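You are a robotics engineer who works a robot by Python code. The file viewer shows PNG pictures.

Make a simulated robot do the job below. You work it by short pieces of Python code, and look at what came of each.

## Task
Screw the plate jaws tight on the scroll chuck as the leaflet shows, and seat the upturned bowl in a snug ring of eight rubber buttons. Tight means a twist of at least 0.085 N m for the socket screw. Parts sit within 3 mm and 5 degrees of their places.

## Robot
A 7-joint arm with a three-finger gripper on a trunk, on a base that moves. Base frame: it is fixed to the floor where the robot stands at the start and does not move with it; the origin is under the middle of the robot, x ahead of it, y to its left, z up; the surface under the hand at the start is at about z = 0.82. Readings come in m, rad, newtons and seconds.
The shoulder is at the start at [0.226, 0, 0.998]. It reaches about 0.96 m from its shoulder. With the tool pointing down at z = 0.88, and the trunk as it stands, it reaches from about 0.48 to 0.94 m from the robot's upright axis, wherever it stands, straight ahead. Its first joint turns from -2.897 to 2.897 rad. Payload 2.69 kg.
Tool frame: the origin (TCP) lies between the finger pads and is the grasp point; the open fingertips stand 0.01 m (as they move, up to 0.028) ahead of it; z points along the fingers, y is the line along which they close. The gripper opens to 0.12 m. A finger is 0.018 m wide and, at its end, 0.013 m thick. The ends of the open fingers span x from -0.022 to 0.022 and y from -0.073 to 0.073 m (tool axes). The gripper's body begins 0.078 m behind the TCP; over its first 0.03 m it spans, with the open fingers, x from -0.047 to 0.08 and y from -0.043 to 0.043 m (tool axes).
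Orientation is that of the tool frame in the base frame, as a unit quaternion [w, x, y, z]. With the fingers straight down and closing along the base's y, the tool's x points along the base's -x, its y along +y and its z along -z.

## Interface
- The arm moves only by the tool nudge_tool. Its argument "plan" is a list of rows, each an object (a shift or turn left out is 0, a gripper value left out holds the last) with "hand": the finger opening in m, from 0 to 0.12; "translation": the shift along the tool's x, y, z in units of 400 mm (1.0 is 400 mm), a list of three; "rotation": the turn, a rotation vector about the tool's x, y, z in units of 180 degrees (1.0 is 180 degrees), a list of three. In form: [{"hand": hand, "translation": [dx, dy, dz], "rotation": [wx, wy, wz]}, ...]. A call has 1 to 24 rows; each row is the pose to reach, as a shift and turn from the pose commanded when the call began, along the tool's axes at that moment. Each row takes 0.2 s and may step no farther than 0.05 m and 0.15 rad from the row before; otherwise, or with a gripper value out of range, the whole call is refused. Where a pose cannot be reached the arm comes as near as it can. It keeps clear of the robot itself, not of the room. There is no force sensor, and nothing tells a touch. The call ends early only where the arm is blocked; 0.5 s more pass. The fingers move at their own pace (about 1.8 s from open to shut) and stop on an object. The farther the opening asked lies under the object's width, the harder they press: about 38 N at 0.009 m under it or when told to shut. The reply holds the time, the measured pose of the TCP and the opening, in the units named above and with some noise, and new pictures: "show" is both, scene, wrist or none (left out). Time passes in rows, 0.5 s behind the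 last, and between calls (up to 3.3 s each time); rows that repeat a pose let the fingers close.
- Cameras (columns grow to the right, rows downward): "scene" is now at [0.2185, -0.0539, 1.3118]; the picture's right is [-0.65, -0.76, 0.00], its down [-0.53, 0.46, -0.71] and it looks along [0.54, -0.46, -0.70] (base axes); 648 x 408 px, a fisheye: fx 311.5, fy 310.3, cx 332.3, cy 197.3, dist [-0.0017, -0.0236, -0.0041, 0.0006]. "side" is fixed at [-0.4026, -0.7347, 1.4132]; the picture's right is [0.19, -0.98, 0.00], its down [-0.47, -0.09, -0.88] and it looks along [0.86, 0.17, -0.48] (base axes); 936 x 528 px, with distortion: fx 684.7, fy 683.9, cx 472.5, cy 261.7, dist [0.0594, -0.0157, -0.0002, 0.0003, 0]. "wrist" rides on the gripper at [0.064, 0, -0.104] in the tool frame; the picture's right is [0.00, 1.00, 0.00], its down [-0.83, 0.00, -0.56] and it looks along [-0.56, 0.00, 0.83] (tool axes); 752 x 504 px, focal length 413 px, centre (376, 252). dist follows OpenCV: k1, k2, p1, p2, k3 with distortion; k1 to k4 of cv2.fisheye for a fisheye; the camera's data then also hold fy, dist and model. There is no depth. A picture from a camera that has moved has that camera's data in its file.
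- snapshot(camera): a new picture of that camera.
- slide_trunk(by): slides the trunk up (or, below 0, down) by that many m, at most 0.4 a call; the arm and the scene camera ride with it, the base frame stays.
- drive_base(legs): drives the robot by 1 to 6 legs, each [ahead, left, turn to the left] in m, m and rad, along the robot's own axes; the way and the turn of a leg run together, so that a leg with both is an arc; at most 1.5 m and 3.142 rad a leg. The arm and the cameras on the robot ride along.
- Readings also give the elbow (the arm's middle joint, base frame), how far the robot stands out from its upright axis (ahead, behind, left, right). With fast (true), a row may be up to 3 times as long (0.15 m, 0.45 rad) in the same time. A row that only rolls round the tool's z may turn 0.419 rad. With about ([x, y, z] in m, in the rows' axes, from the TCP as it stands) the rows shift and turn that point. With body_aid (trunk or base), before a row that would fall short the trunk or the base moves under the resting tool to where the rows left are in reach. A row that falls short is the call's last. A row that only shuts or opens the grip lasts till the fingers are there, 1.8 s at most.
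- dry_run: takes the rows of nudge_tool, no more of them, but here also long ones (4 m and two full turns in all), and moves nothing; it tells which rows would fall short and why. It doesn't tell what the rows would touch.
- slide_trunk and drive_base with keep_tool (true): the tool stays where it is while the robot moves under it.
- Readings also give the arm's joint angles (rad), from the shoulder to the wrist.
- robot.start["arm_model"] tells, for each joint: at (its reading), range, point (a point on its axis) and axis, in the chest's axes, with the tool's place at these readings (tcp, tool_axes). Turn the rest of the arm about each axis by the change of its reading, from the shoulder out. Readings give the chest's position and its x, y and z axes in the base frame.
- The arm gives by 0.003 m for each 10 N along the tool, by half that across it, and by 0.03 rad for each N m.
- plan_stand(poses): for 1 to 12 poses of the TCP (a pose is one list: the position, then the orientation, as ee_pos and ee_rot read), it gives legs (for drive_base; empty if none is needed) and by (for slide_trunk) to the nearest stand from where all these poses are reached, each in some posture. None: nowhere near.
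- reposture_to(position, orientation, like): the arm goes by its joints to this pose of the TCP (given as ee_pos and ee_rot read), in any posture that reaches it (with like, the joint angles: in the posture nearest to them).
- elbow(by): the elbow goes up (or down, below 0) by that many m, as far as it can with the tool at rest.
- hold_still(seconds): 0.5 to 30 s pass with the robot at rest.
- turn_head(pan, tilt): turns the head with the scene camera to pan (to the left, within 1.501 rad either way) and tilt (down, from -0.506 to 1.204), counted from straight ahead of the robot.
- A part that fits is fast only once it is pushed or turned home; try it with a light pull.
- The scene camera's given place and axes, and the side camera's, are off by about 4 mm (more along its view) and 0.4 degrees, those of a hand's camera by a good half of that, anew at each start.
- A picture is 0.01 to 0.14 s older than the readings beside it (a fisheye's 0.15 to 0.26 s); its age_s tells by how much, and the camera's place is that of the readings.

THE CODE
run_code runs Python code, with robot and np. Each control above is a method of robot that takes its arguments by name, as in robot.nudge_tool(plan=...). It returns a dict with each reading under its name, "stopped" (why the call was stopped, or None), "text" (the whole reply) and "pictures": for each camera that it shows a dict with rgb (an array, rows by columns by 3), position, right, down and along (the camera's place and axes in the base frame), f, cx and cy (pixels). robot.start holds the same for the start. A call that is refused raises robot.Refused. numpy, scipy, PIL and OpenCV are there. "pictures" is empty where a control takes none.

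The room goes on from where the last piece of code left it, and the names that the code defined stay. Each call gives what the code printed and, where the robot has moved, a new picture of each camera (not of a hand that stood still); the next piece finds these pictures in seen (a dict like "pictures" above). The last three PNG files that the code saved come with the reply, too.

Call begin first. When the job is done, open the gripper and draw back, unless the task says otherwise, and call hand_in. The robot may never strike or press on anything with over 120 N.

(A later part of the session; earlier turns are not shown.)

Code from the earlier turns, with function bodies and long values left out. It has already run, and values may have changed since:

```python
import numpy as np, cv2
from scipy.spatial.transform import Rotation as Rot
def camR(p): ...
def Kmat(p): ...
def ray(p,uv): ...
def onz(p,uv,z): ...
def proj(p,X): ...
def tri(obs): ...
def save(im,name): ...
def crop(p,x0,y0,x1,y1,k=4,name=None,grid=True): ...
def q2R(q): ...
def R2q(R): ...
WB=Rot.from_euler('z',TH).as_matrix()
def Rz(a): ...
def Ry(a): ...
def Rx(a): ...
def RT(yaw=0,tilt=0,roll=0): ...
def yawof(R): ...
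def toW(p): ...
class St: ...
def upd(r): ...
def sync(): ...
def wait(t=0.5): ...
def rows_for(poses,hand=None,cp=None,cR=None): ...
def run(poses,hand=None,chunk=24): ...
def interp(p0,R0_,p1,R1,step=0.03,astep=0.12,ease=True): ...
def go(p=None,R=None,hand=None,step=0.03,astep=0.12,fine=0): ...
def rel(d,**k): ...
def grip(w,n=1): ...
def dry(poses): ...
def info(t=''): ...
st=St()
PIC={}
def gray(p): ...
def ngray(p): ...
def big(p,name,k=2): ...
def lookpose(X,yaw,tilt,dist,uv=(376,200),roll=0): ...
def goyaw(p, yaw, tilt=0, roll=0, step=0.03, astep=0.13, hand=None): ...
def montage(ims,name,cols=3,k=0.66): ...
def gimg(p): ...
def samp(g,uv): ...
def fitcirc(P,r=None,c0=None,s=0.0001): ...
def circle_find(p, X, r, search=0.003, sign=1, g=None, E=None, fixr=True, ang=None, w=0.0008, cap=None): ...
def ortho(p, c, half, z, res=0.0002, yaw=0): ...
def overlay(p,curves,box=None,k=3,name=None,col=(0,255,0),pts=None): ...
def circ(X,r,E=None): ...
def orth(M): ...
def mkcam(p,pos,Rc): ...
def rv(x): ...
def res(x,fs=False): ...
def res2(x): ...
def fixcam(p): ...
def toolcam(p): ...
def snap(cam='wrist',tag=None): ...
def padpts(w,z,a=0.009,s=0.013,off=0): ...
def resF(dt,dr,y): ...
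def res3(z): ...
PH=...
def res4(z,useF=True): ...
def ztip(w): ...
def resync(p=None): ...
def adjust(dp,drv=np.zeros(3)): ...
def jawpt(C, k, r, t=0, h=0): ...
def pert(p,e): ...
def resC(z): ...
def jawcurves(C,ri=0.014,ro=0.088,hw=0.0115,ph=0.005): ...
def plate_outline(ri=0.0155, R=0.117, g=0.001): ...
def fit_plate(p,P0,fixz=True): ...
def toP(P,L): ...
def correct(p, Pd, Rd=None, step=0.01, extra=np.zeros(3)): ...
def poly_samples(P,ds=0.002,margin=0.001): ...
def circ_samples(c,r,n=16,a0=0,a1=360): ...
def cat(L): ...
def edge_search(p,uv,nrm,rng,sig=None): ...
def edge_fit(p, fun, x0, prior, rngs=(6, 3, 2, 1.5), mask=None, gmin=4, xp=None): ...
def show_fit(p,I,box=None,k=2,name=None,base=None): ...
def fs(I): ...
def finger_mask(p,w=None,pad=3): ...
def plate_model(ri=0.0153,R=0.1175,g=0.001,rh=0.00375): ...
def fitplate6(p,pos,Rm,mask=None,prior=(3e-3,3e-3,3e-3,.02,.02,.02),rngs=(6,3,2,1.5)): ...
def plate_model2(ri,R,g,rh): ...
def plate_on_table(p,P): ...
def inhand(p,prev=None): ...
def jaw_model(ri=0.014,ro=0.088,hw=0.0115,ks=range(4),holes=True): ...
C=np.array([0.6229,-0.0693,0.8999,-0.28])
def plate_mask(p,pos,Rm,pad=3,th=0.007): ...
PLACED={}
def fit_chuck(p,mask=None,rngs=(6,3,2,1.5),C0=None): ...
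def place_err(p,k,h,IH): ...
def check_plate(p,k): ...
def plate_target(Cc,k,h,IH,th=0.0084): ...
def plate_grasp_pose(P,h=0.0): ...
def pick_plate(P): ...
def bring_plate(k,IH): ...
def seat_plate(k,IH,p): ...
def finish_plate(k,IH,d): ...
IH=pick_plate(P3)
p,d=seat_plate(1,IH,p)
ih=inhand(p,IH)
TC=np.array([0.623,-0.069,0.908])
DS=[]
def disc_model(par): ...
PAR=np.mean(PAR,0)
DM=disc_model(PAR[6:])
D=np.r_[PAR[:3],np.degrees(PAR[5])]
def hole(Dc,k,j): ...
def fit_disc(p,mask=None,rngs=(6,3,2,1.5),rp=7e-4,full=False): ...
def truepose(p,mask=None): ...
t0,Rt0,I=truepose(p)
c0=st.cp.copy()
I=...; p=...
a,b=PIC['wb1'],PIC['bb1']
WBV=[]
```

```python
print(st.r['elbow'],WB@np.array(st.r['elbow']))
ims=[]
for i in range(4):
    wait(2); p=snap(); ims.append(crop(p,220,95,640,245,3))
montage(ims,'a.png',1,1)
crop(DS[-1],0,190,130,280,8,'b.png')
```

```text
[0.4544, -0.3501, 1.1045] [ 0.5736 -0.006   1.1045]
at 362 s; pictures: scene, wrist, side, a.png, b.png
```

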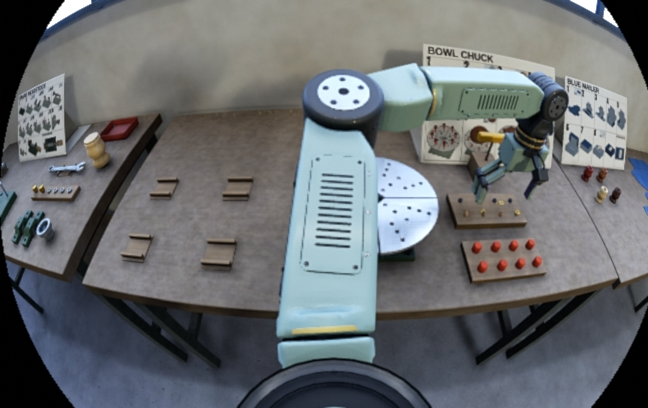

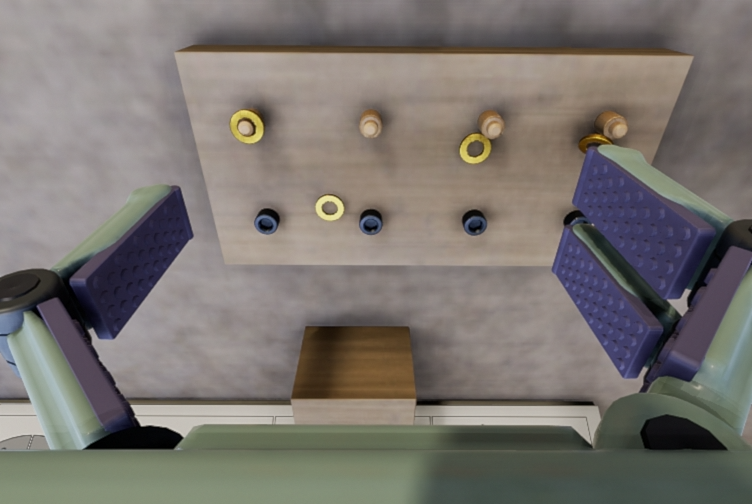

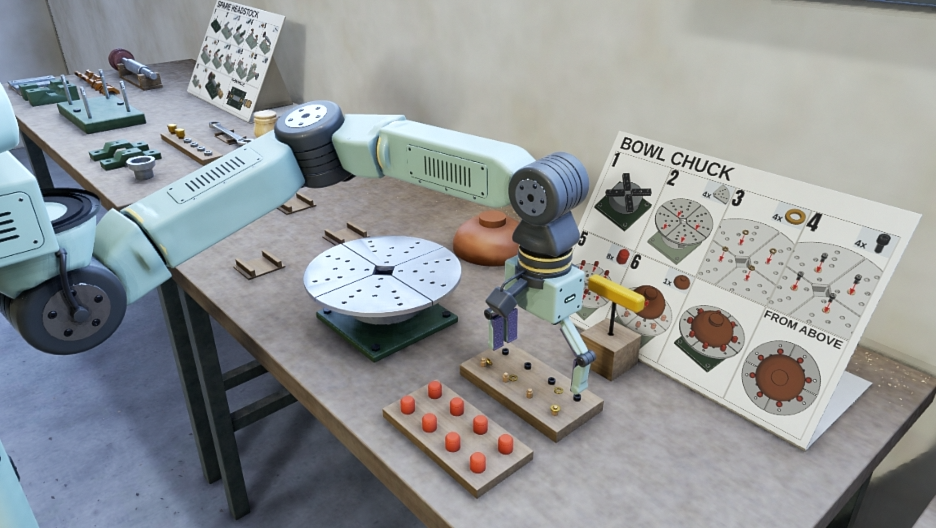

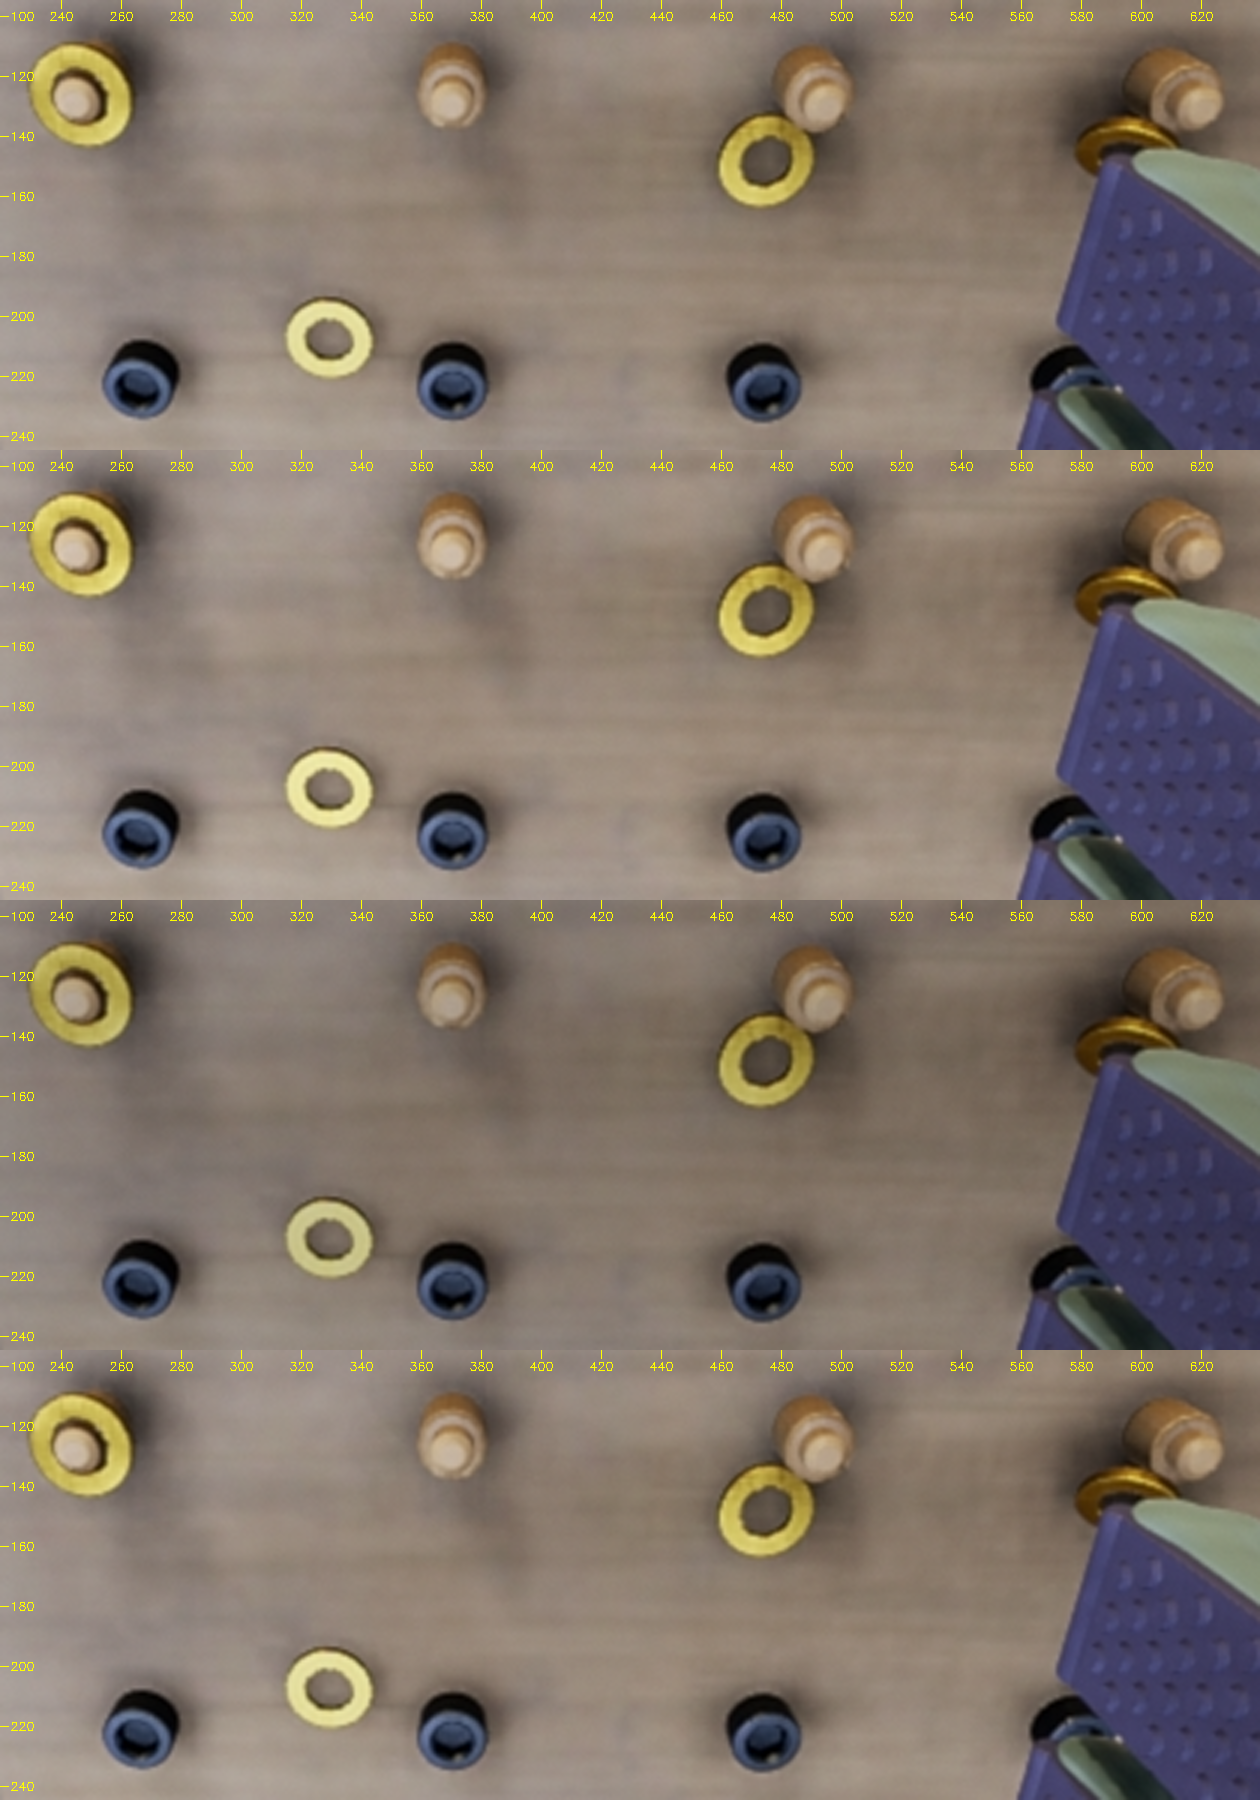

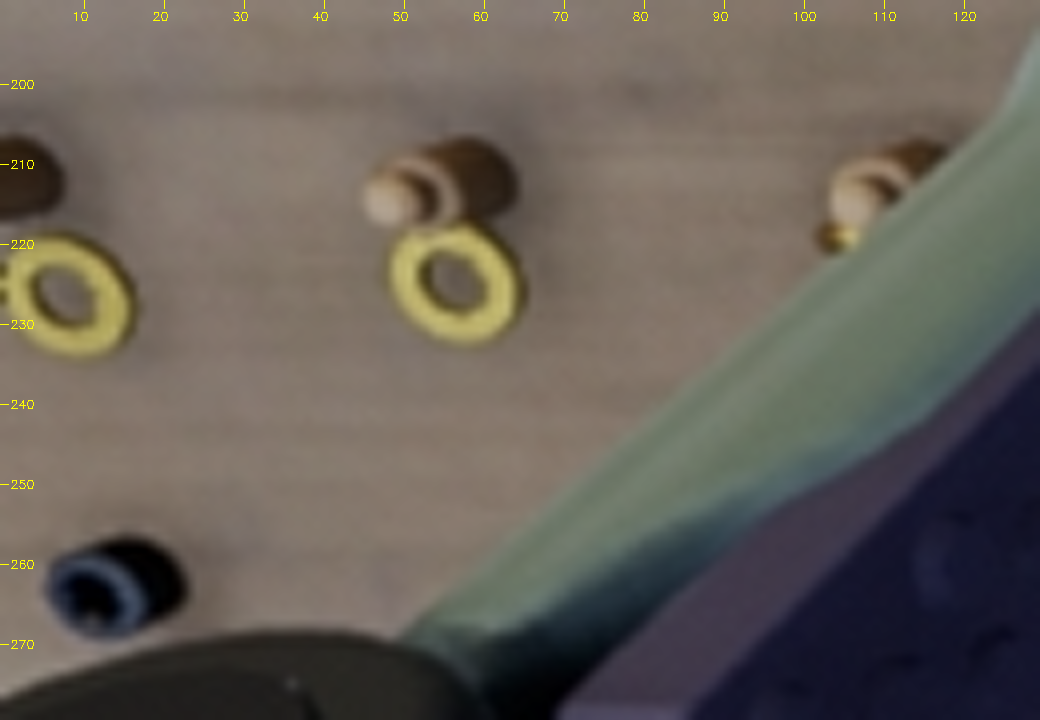

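```python
for i,(X,v) in enumerate([((0.66,-0.325,0.845),(0,-15,0.16,(376,230))),((0.655,-0.31,0.845),(50,0,0.165,(376,200))),((0.66,-0.33,0.845),(90,8,0.18,(376,205))),((0.66,-0.36,0.845),(-45,0,0.17,(376,200)))]):
    pp,R=lookpose(X,*v); print(pp); assert pp[2]>0.878
    goyaw(pp,v[0],v[1],step=0.02); wait(); WBV.append(snap(tag='wv%d'%(i+1))); info()
big(WBV[1],'a.png'); big(WBV[3],'b.png'); big(WBV[2],'c.png')
```

```text
[ 0.6523 -0.3249  0.8832]
 p [ 0.6529 -0.3259  0.8837] err(mm) [ 0.62 -1.04  0.49] yaw 0.09 z [-0.2558  0.002  -0.9667] rerr [ 0.14 -0.18  0.09] w 0.1199 q [-0.106  1.792  1.538  1.384  1.107  1.717  1.834]
[ 0.6488 -0.3172  0.8899]
 p [ 0.6507 -0.3179  0.891 ] err(mm) [ 1.87 -0.66  1.08] yaw 49.76 z [-0.0028  0.0001 -1.    ] rerr [ 0.    0.16 -0.24] w 0.1199 q [-0.192  1.916  1.569  1.627  1.225  1.552  0.848]
[ 0.6599 -0.356   0.8993]
 p [ 0.6601 -0.3548  0.899 ] err(mm) [ 0.18  1.15 -0.26] yaw 89.74 z [-0.0025  0.1374 -0.9905] rerr [-0.1   0.18 -0.26] w 0.1199 q [0.028 1.932 1.656 1.384 1.225 1.695 0.192]
[ 0.6518 -0.3516  0.8944]
 p [ 0.6532 -0.3528  0.895 ] err(mm) [ 1.41 -1.17  0.61] yaw -45.28 z [-0.0017  0.0041 -1.    ] rerr [ 0.24  0.1  -0.28] w 0.1199 q [-0.079  1.777  1.45   1.52   1.37   1.703  2.471]
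at 373 s; pictures: scene, wrist, side, a.png, b.png, c.png
```

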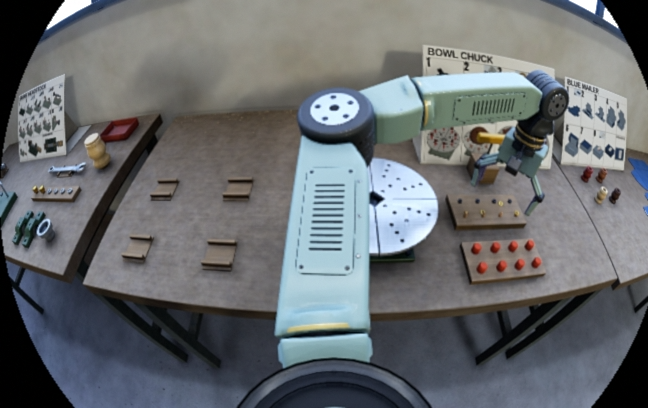

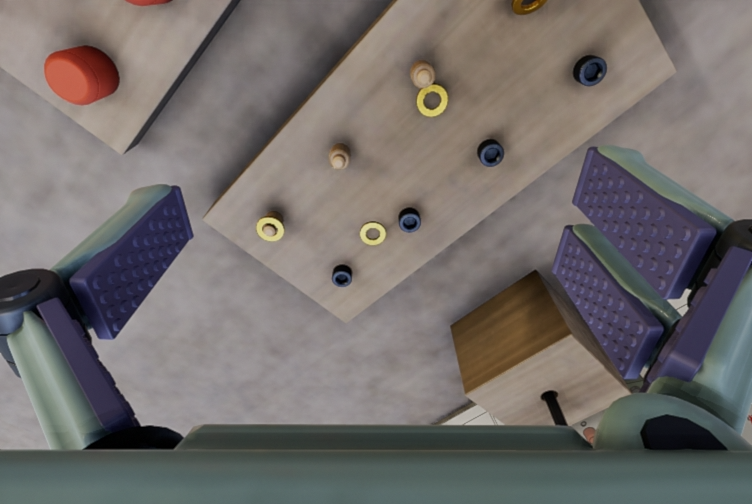

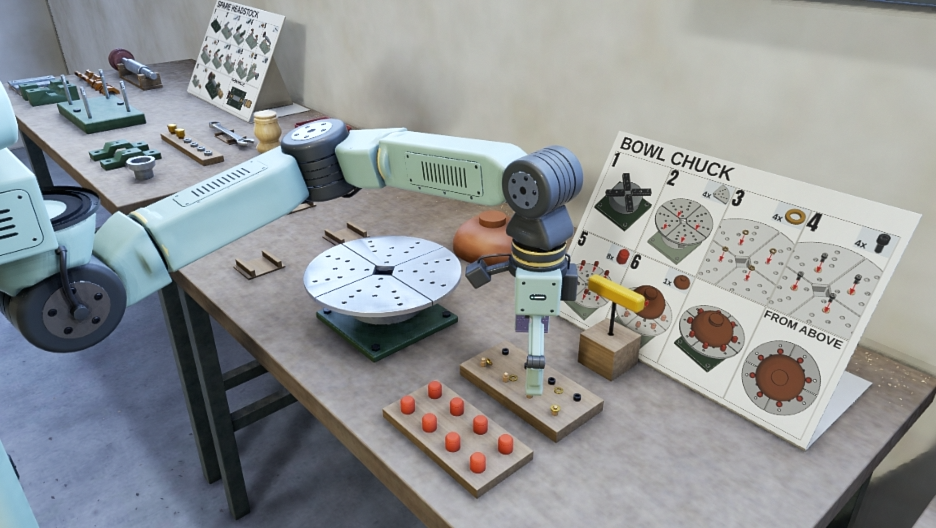

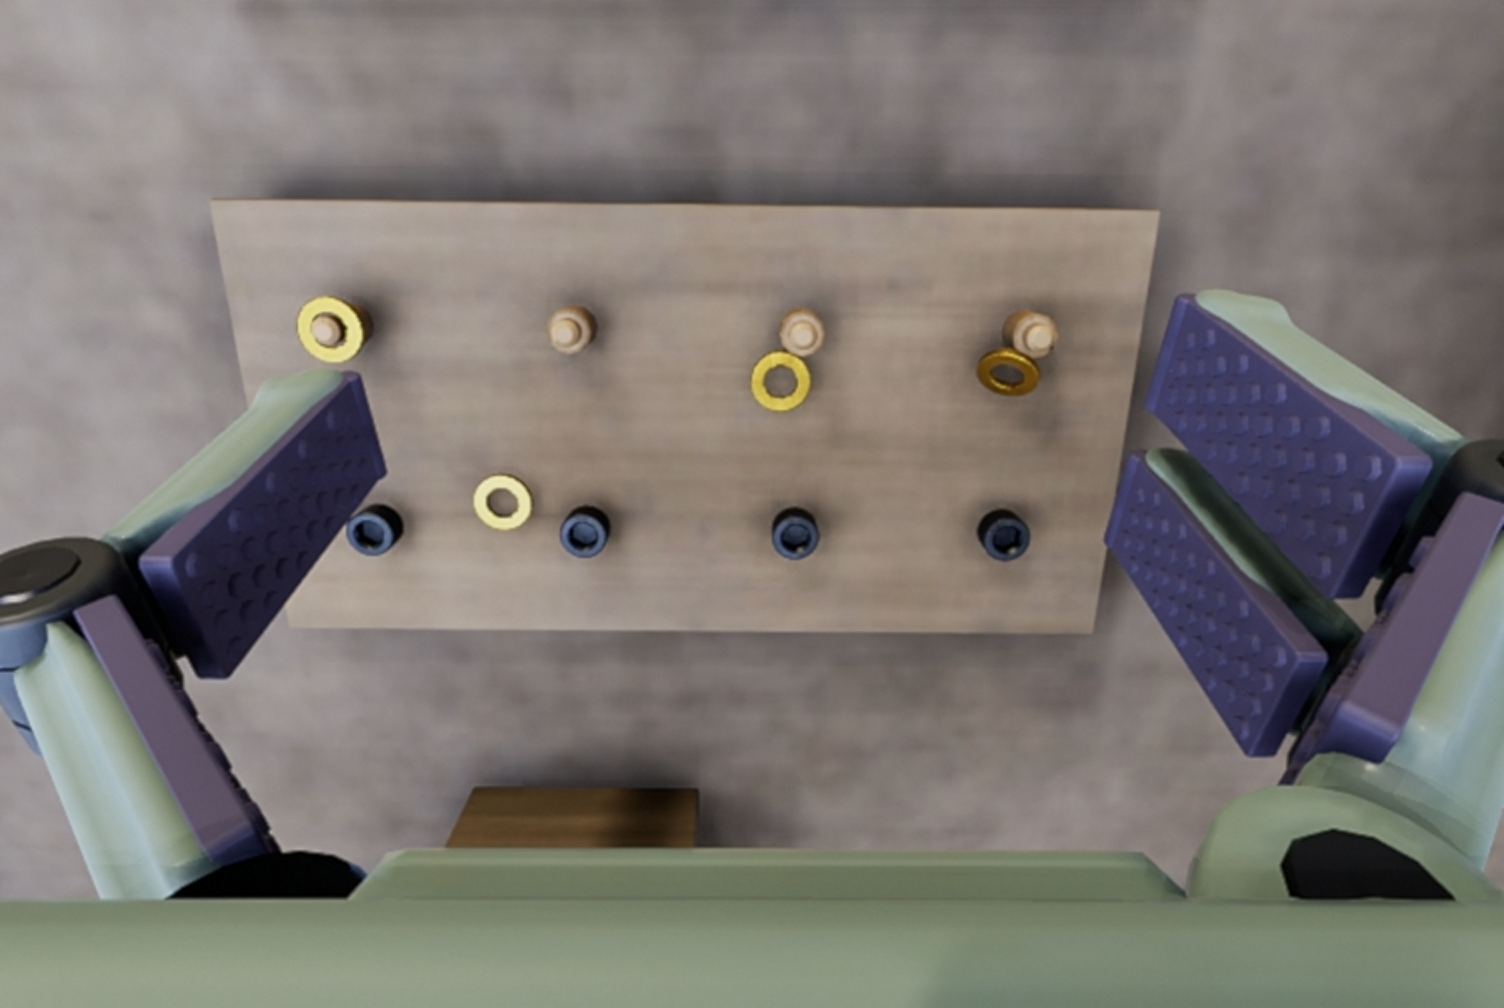

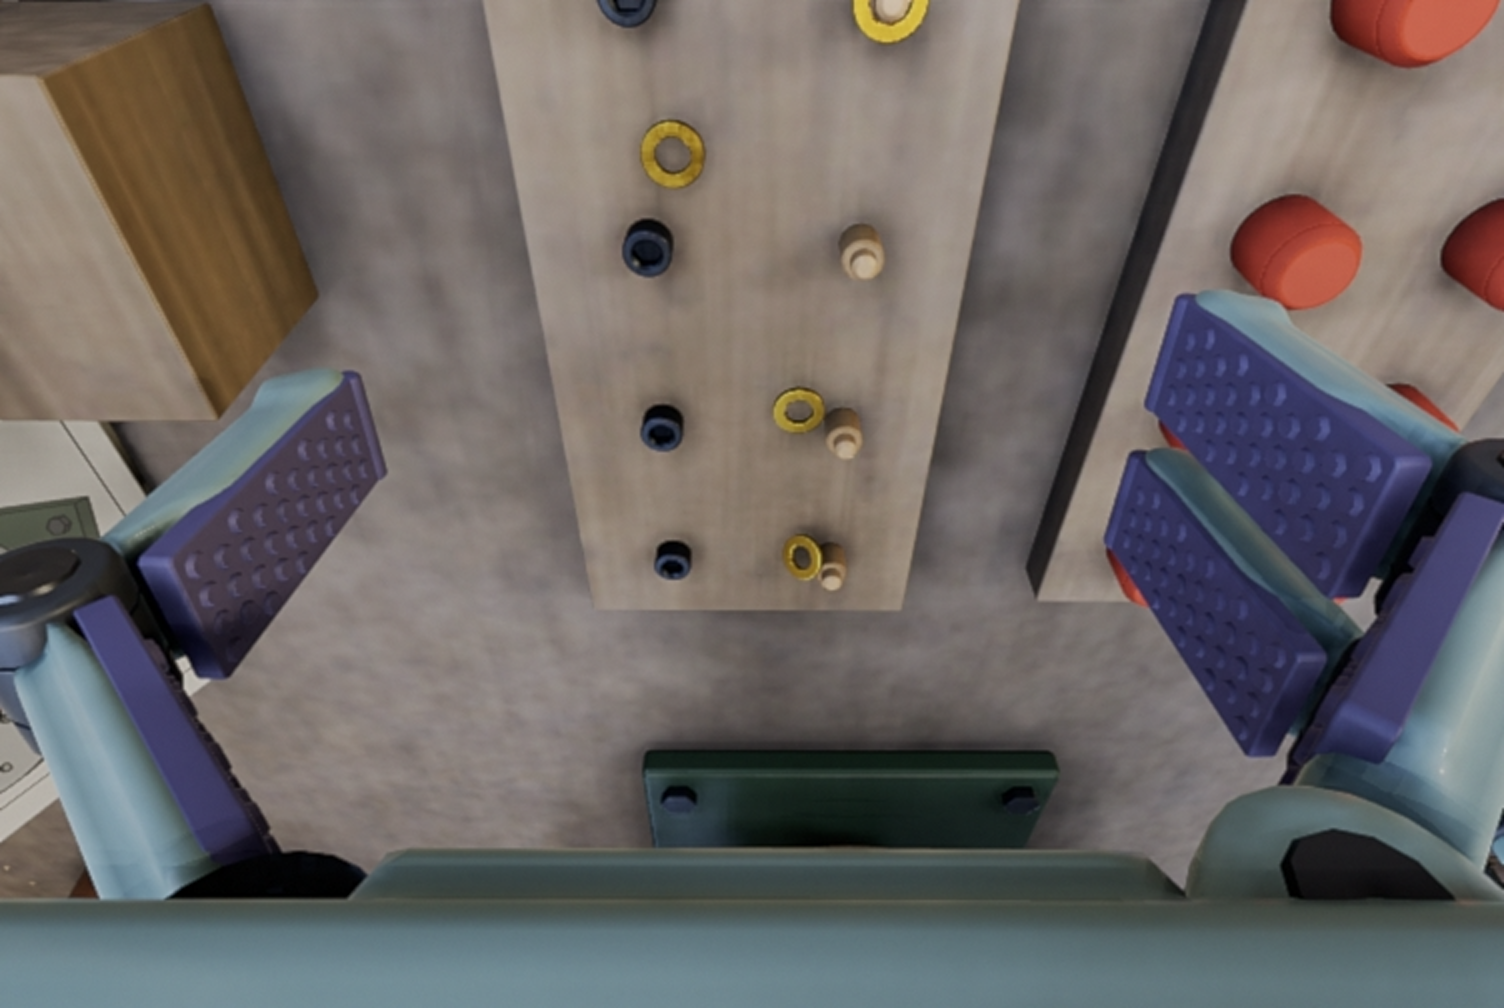

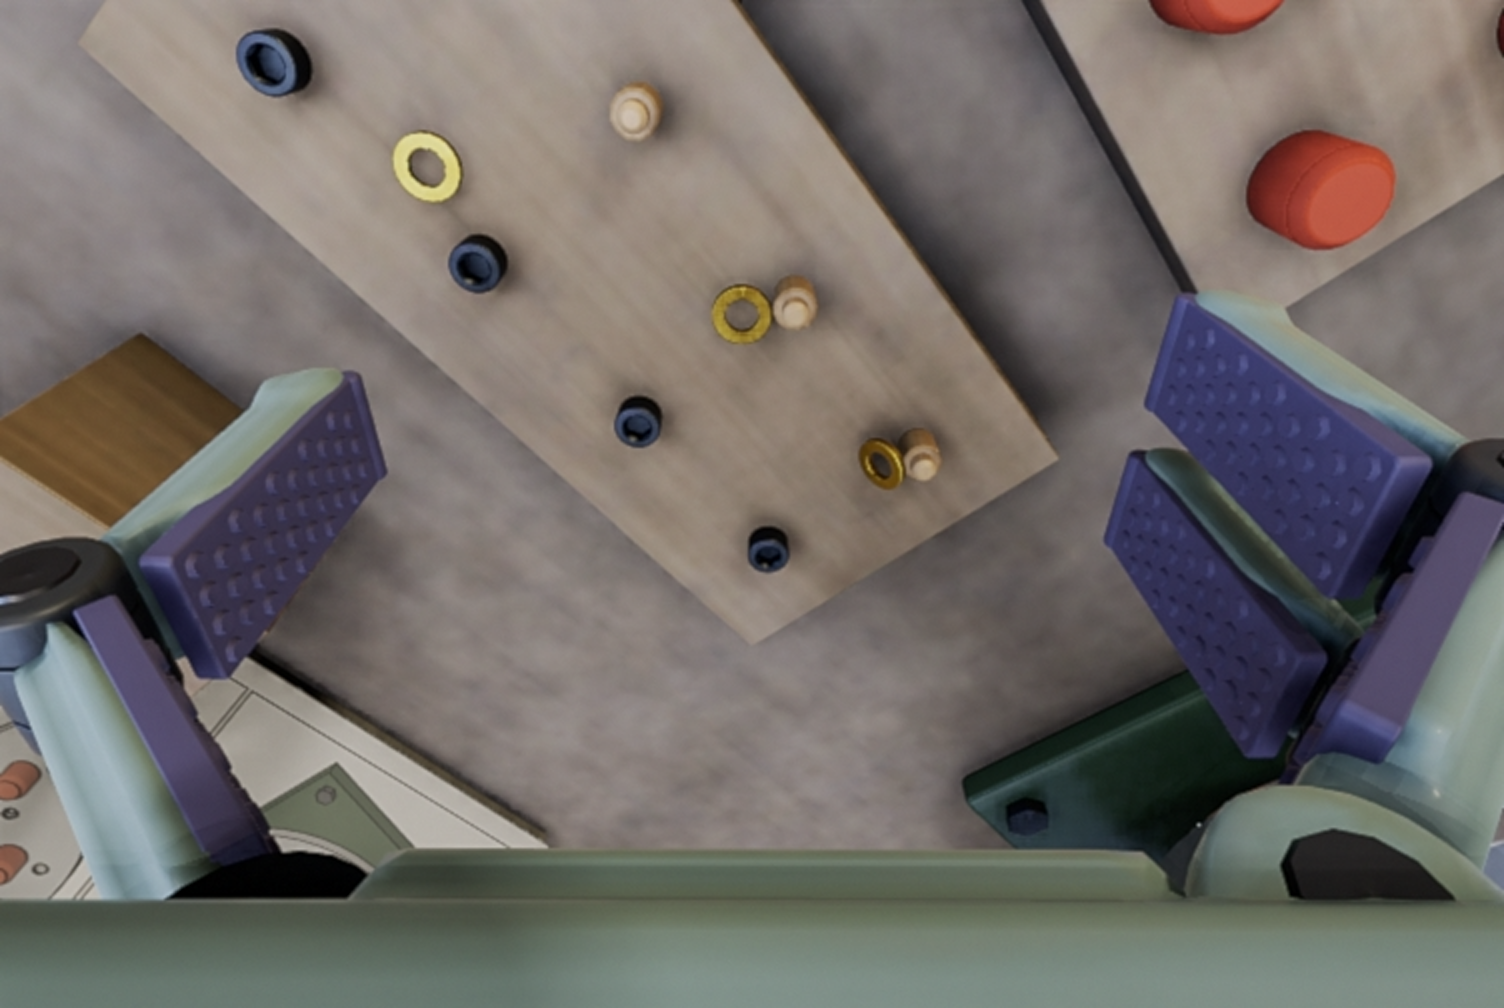

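```python
def multi_fit(views,fun,x0,prior,rngs=(6,3,2,1.5),masks=None,gmin=3,es=None):
    x0=np.array(x0,float);prior=np.array(prior,float);nx=len(x0);nv=len(views);ep=np.array([5e-4]*3+[6e-4]*3)
    y=np.zeros(nx+6*nv)
    if es is not None: y[nx:]=(np.array(es)/ep).ravel()
    masks=[finger_mask(p) for p in views] if masks is None else masks
    for rng in rngs:
        D_=[]
        for i,p in enumerate(views):
            q=pert(p,y[nx+6*i:nx+6*i+6]*ep); X,T_=fun(x0+y[:nx]*prior,p); uv=proj(q,X); t=proj(q,X+T_*1e-4)-uv; t/=np.linalg.norm(t,axis=1,keepdims=True); nrm=np.c_[-t[:,1],t[:,0]]
            ok=(uv[:,0]>5)&(uv[:,0]<746)&(uv[:,1]>5)&(uv[:,1]<420); ii=np.clip(np.round(uv).astype(int),0,[751,503]); ok&=~masks[i][ii[:,1],ii[:,0]]
            idx=np.where(ok)[0]; s,g=edge_search(p,uv[idx],nrm[idx],rng); k=g>gmin; idx=idx[k]
            D_.append((idx,uv[idx]+s[k,None]*nrm[idx],nrm[idx],np.minimum(g[k]/12,1)))
        for it in range(3):
            Hs=np.eye(len(y));b=y.copy();R_=[]
            for i,p in enumerate(views):
                idx,tgt,N,w=D_[i]; cols=np.r_[np.arange(nx),nx+6*i+np.arange(6)]
                def r_(z): return ((proj(pert(p,z[nx:]*ep),fun(x0+z[:nx]*prior,p)[0][idx])-tgt)*N).sum(1)
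                z=y[cols]; r=r_(z); J=np.stack([(r_(z+1e-3*e)-r)/1e-3 for e in np.eye(len(z))],1); W=w/(1+(r/max(.35,rng/5))**2)/.6**2
                Hs[np.ix_(cols,cols)]+=J.T@(J*W[:,None]); b[cols]+=J.T@(W*r); R_.append(r)
            y=y-np.linalg.solve(Hs,b)
    Is=[dict(tgt=d[1],r=r,idx=d[0]) for d,r in zip(D_,R_)]
    return x0+y[:nx]*prior,np.sqrt(np.diag(np.linalg.inv(Hs)))[:nx]*prior,y[nx:].reshape(nv,6)*ep,Is
def rect_samples(c,a,b,ang,n=(24,48)):
    P=np.array([(-a,-b,0),(a,-b,0),(a,b,0),(-a,b,0),(-a,-b,0)])@Rz(ang).T+c; M=[]
    for j in range(4):
        m=n[j%2]; t=(np.arange(m)+.8)/(m+.6); d=P[j+1]-P[j]; M.append((P[j]+t[:,None]*d,np.tile(d/np.linalg.norm(d),(m,1))))
    return cat(M)
def far_arc(c,r,p,n=14,span=170):
    d=np.array(c)[:2]-p['position'][:2]; a=np.degrees(np.arctan2(d[1],d[0])); return circ_samples(c,r,n,a-span/2,a+span/2)
def near_arc(c,r,p,n=14,span=150):
    d=p['position'][:2]-np.array(c)[:2]; a=np.degrees(np.arctan2(d[1],d[0])); return circ_samples(c,r,n,a-span/2,a+span/2)
w2=tri([(WBV[1],(251.5,251)),(WBV[3],(336,77)),(WBV[2],(213.5,83))])[0];w3=tri([(WBV[1],(390.5,190)),(WBV[3],(399,205)),(WBV[2],(370.5,157))])[0];w1=tri([(WBV[1],(165,164)),(WBV[0],(246.5,126.5)),(WBV[4],(270,229))])[0]
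s2=tri([(WBV[1],(291.5,267)),(WBV[3],(323.5,125.5)),(WBV[2],(238,133))])[0];s4=tri([(WBV[1],(503,268.5)),(WBV[3],(336,283)),(WBV[2],(384,276))])[0]
print(w1,w2,w3,s2,s4)
def wb_model(x,p):
    c=x[:3];R=Rz(np.degrees(x[3]));L=[rect_samples(c,x[4],x[5],np.degrees(x[3]))]
    for w,h in ((x[6:8],x[12]),(x[8:10],x[13]),(x[10:12],x[13])):
        L+=[circ_samples(np.r_[w,c[2]+h],x[14],20),circ_samples(np.r_[w,c[2]+h],x[15],12)]
    for j in range(4):
        s=c+R@[x[16],(j-1.5)*x[17],0]; L+=[far_arc(s+[0,0,x[18]],x[19],p),near_arc(s,x[19],p)]
    return cat(L)
x0=np.r_[0.661,-0.3395,w2[2]-0.0016,-0.005,0.044,0.089,w1[:2],w2[:2],w3[:2],w1[2]-w2[2]+0.0016,0.0016,0.006,0.0033,s2[0]-0.661,0.044,0.0055,0.005]
x,sd_,ES,Is=multi_fit(WBV,wb_model,x0,[2e-3]*3+[.01]+[2e-3]*2+[1e-3]*6+[2e-3,5e-4,5e-4,5e-4,1e-3,5e-4,1e-3,3e-4])
print(np.round(x*1e3,2));print(np.round(sd_*1e3,2));print(np.round(ES*1e3,2));print([np.round(np.median(abs(I['r'])),2) for I in Is])
WBX=x.copy()
show_fit(WBV[1],Is[1],(90,80,600,330),3,'a.png')
```

```text
[ 0.6385 -0.4028  0.8498] [ 0.6757 -0.3787  0.836 ] [ 0.6498 -0.3203  0.8356] [ 0.6815 -0.3613  0.8398] [ 0.6818 -0.2725  0.8401]
[ 661.22 -339.11  836.5    -4.59   44.73   89.59  638.88 -404.5   675.59 -378.6   649.76 -320.74   10.25    1.17    5.85    3.36   20.22   44.07    5.54
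    4.79]
[0.26 0.23 0.64 0.36 0.17 0.34 0.23 0.3  0.29 0.22 0.24 0.26 0.29 0.1  0.03 0.03 0.08 0.17 0.13 0.03]
[[-0.77 -0.61 -0.8  -0.29  0.42 -0.19]
 [-0.09 -0.54 -0.22 -0.21  0.09 -0.28]
 [ 0.57  0.82  0.51 -0.05 -0.16  0.6 ]
 [-0.05  0.17  0.34 -0.3   0.28  0.13]
 [ 0.27  0.62  0.04  0.44 -0.15 -0.25]]
[np.float64(0.13), np.float64(0.1), np.float64(0.11), np.float64(0.14), np.float64(0.1)]
at 373 s; pictures: a.png
```

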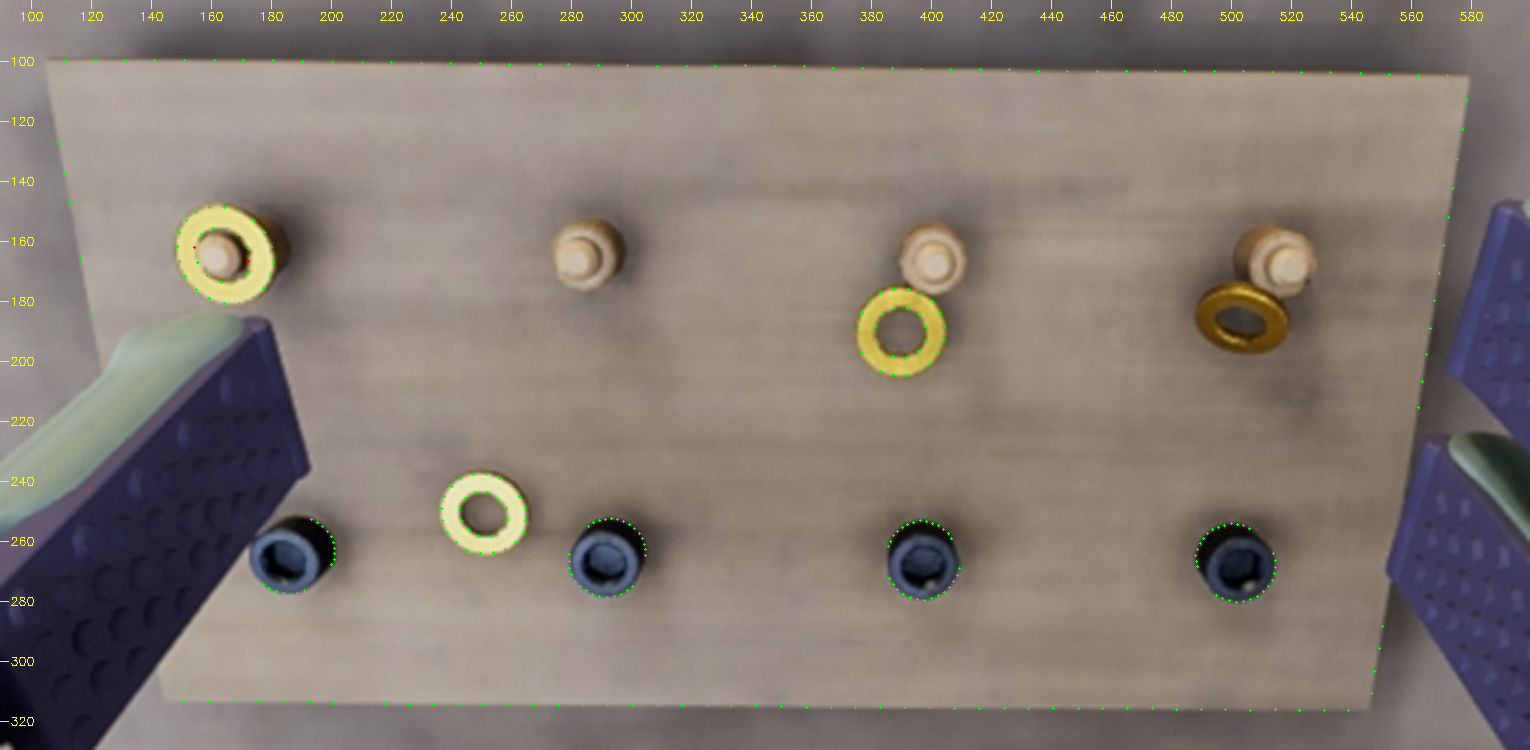

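```python
B=np.r_[WBX[:3],np.degrees(WBX[3])]
WASH={1:np.r_[WBX[6:8],B[2]+0.0103],2:np.r_[WBX[8:10],B[2]+0.0012],3:np.r_[WBX[10:12],B[2]+0.0012]}
SCREW={j:B[:3]+Rz(B[3])@[WBX[16],(j-2.5)*WBX[17],0] for j in (1,2,3,4)}
ONBOARD={'w':[1,2,3],'s':[1,2,3,4]}
def board_pts(p):
    L=[rect_samples(B[:3],WBX[4],WBX[5],B[3])]
    for j in ONBOARD['w']: L+=[circ_samples(WASH[j],WBX[14],20),circ_samples(WASH[j],WBX[15],12)]
    for j in ONBOARD['s']: L+=[far_arc(SCREW[j]+[0,0,WBX[18]],WBX[19],p),near_arc(SCREW[j],WBX[19],p)]
    return cat(L)
def localize(p,pts,mask=None,rngs=(8,4,2,1.5),rp=7e-4,gmin=3):
    # returns the picture with its camera and tool pose corrected onto the model
    X,T_=pts(p) if callable(pts) else pts; mask=finger_mask(p) if mask is None else mask|finger_mask(p)
    x,I=edge_fit(p,lambda e:(pert(p,e),X,T_),np.zeros(6),[1e-3]*3+[rp]*3,mask=mask,rngs=rngs,gmin=gmin)
    q=pert(p,x); q['TR']=rv(x[3:])@p['TR']; q['TP']=q['position']+rv(x[3:])@(p['TP']-p['position']); q['I']=I; q['e']=x
    return q
def servo(Pd,Rd,pts,tol=0.0006,n=4,step=0.004,mask=None,verbose=True,ztol=None,mininl=40):
    ztol=tol if ztol is None else ztol
    for it in range(n+1):
        wait(0.5); p=snap(); q=localize(p,pts,mask(p) if mask else None); d=(Pd(q) if callable(Pd) else np.array(Pd))-q['TP']
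        dr=np.degrees(Rot.from_matrix(Rd@q['TR'].T).as_rotvec()) if Rd is not None else np.zeros(3)
        if verbose: print('  servo need',np.round(d*1e3,2),np.round(dr,2),'inl',q['I']['inl'],'/',q['I']['n'],'e',np.round(q['e'][:3]*1e3,1))
        assert q['I']['inl']>=mininl and np.linalg.norm(q['e'][:3])<0.004,'poor fit'
        if (abs(d[:2]).max()<tol and abs(d[2])<ztol and abs(dr).max()<0.45) or it==n: return q,d
        go(st.cp+d,rv(np.radians(dr))@st.cR if abs(dr).max()>0.35 else None,step=step)
goyaw([0.64,-0.39,0.92],0,0,hand=0.02,step=0.02); grip(0.02)
def wpose(c,zt,yaw,w=0.011):  # centre c between the pads, fingertips at height zt when the opening is w
    R=RT(yaw); return np.array([c[0],c[1],zt+ztip(w)])-R@[0,0.0006,0],R
Pd,Rd=wpose(WASH[1],WASH[1][2]+0.008,0); go(Pd+[0,0,0.01],Rd,step=0.01)
q,d=servo(Pd,Rd,board_pts); show_fit(q,q['I'],name='a.png')
```

```text
servo need [-0.36 -1.53 -9.47] [-0.06  0.1  -0.08] inl 178 / 199 e [ 0.   0.4 -0.4]
  servo need [-0.33  0.79  0.41] [ 0.    0.1  -0.05] inl 170 / 191 e [ 0.3  1.  -0.8]
  servo need [-0.34 -0.17  0.55] [-0.05  0.18 -0.08] inl 171 / 193 e [ 0.9  1.7 -1.2]
at 380 s; pictures: scene, wrist, side, a.png
```

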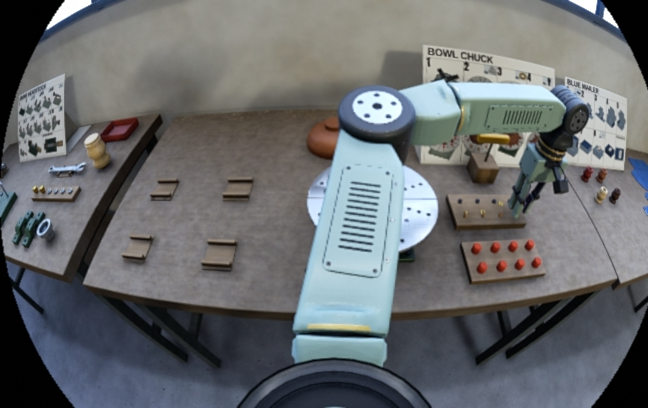

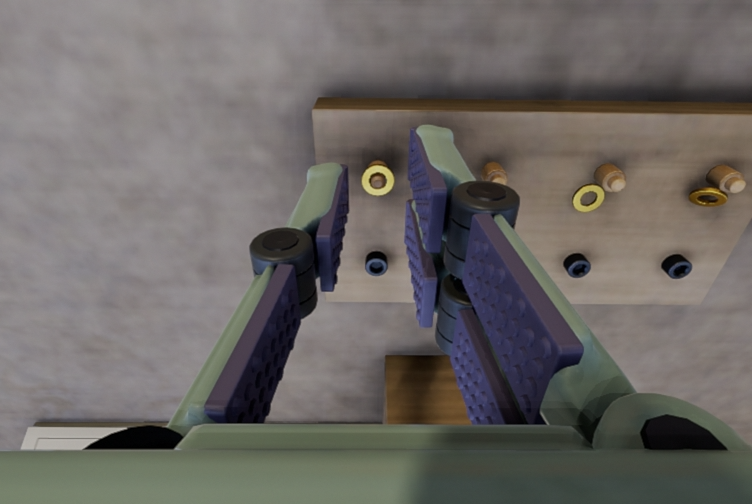

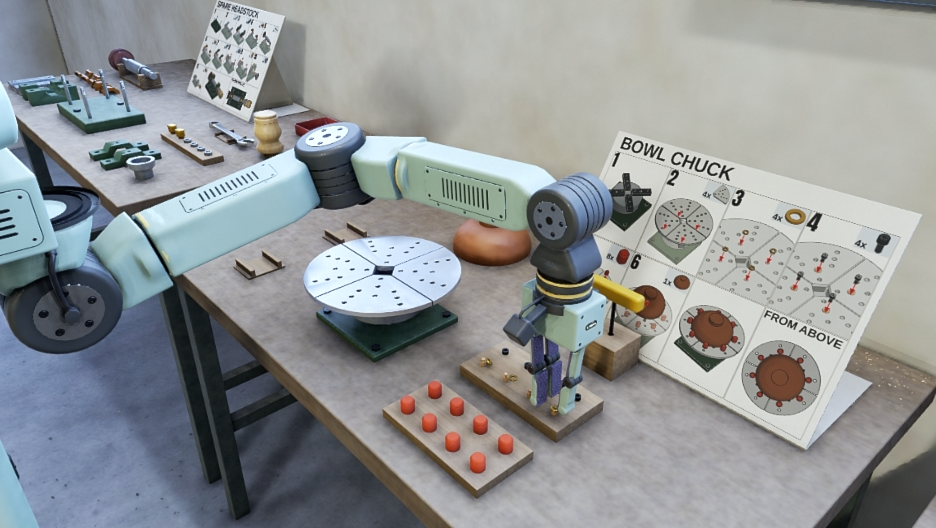

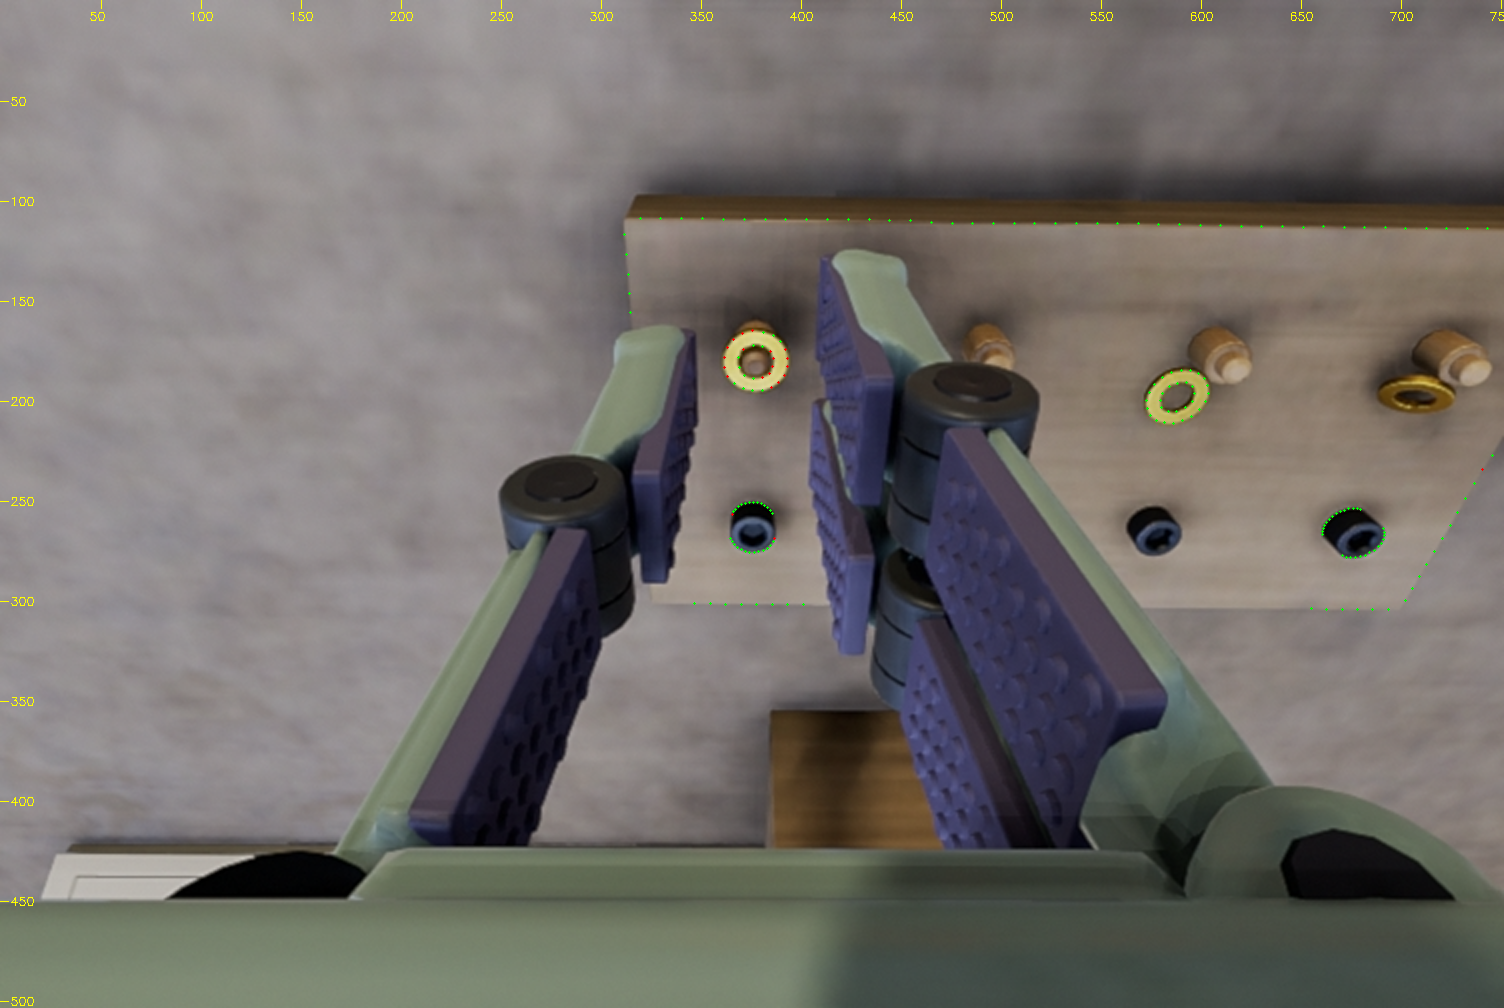

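```python
Pd,Rd=wpose(WASH[1],WASH[1][2]-0.0023,0); go(st.cp+Pd-q['TP'],step=0.003)
q,d=servo(Pd,Rd,board_pts); a=crop(q,320,130,440,240,6)
grip(0.015); wait(); print(st.w); p=snap(); b=crop(p,320,130,440,240,6)
grip(0.007,2); wait(); print(st.w); p=snap(); c=crop(p,320,130,440,240,6)
montage([a,b,c],'a.png',3,0.75); crop(snap('side'),520,360,600,440,10,'b.png')
```

```text
servo need [-0.03  0.43 -0.87] [-0.01  0.15 -0.08] inl 161 / 186 e [ 0.5  1.5 -0.7]
  servo need [-0.02  0.39 -0.92] [-0.01  0.15 -0.07] inl 163 / 186 e [ 0.5  1.6 -0.6]
  servo need [ 0.15 -1.1   0.44] [ 0.02  0.14 -0.03] inl 163 / 185 e [ 0.6  0.4 -0.4]
  servo need [-0.02  0.41  0.38] [ 0.01  0.16 -0.11] inl 161 / 185 e [ 1.   0.4 -0.7]
0.0158
0.0092
at 387 s; pictures: scene, wrist, side, a.png, b.png
```

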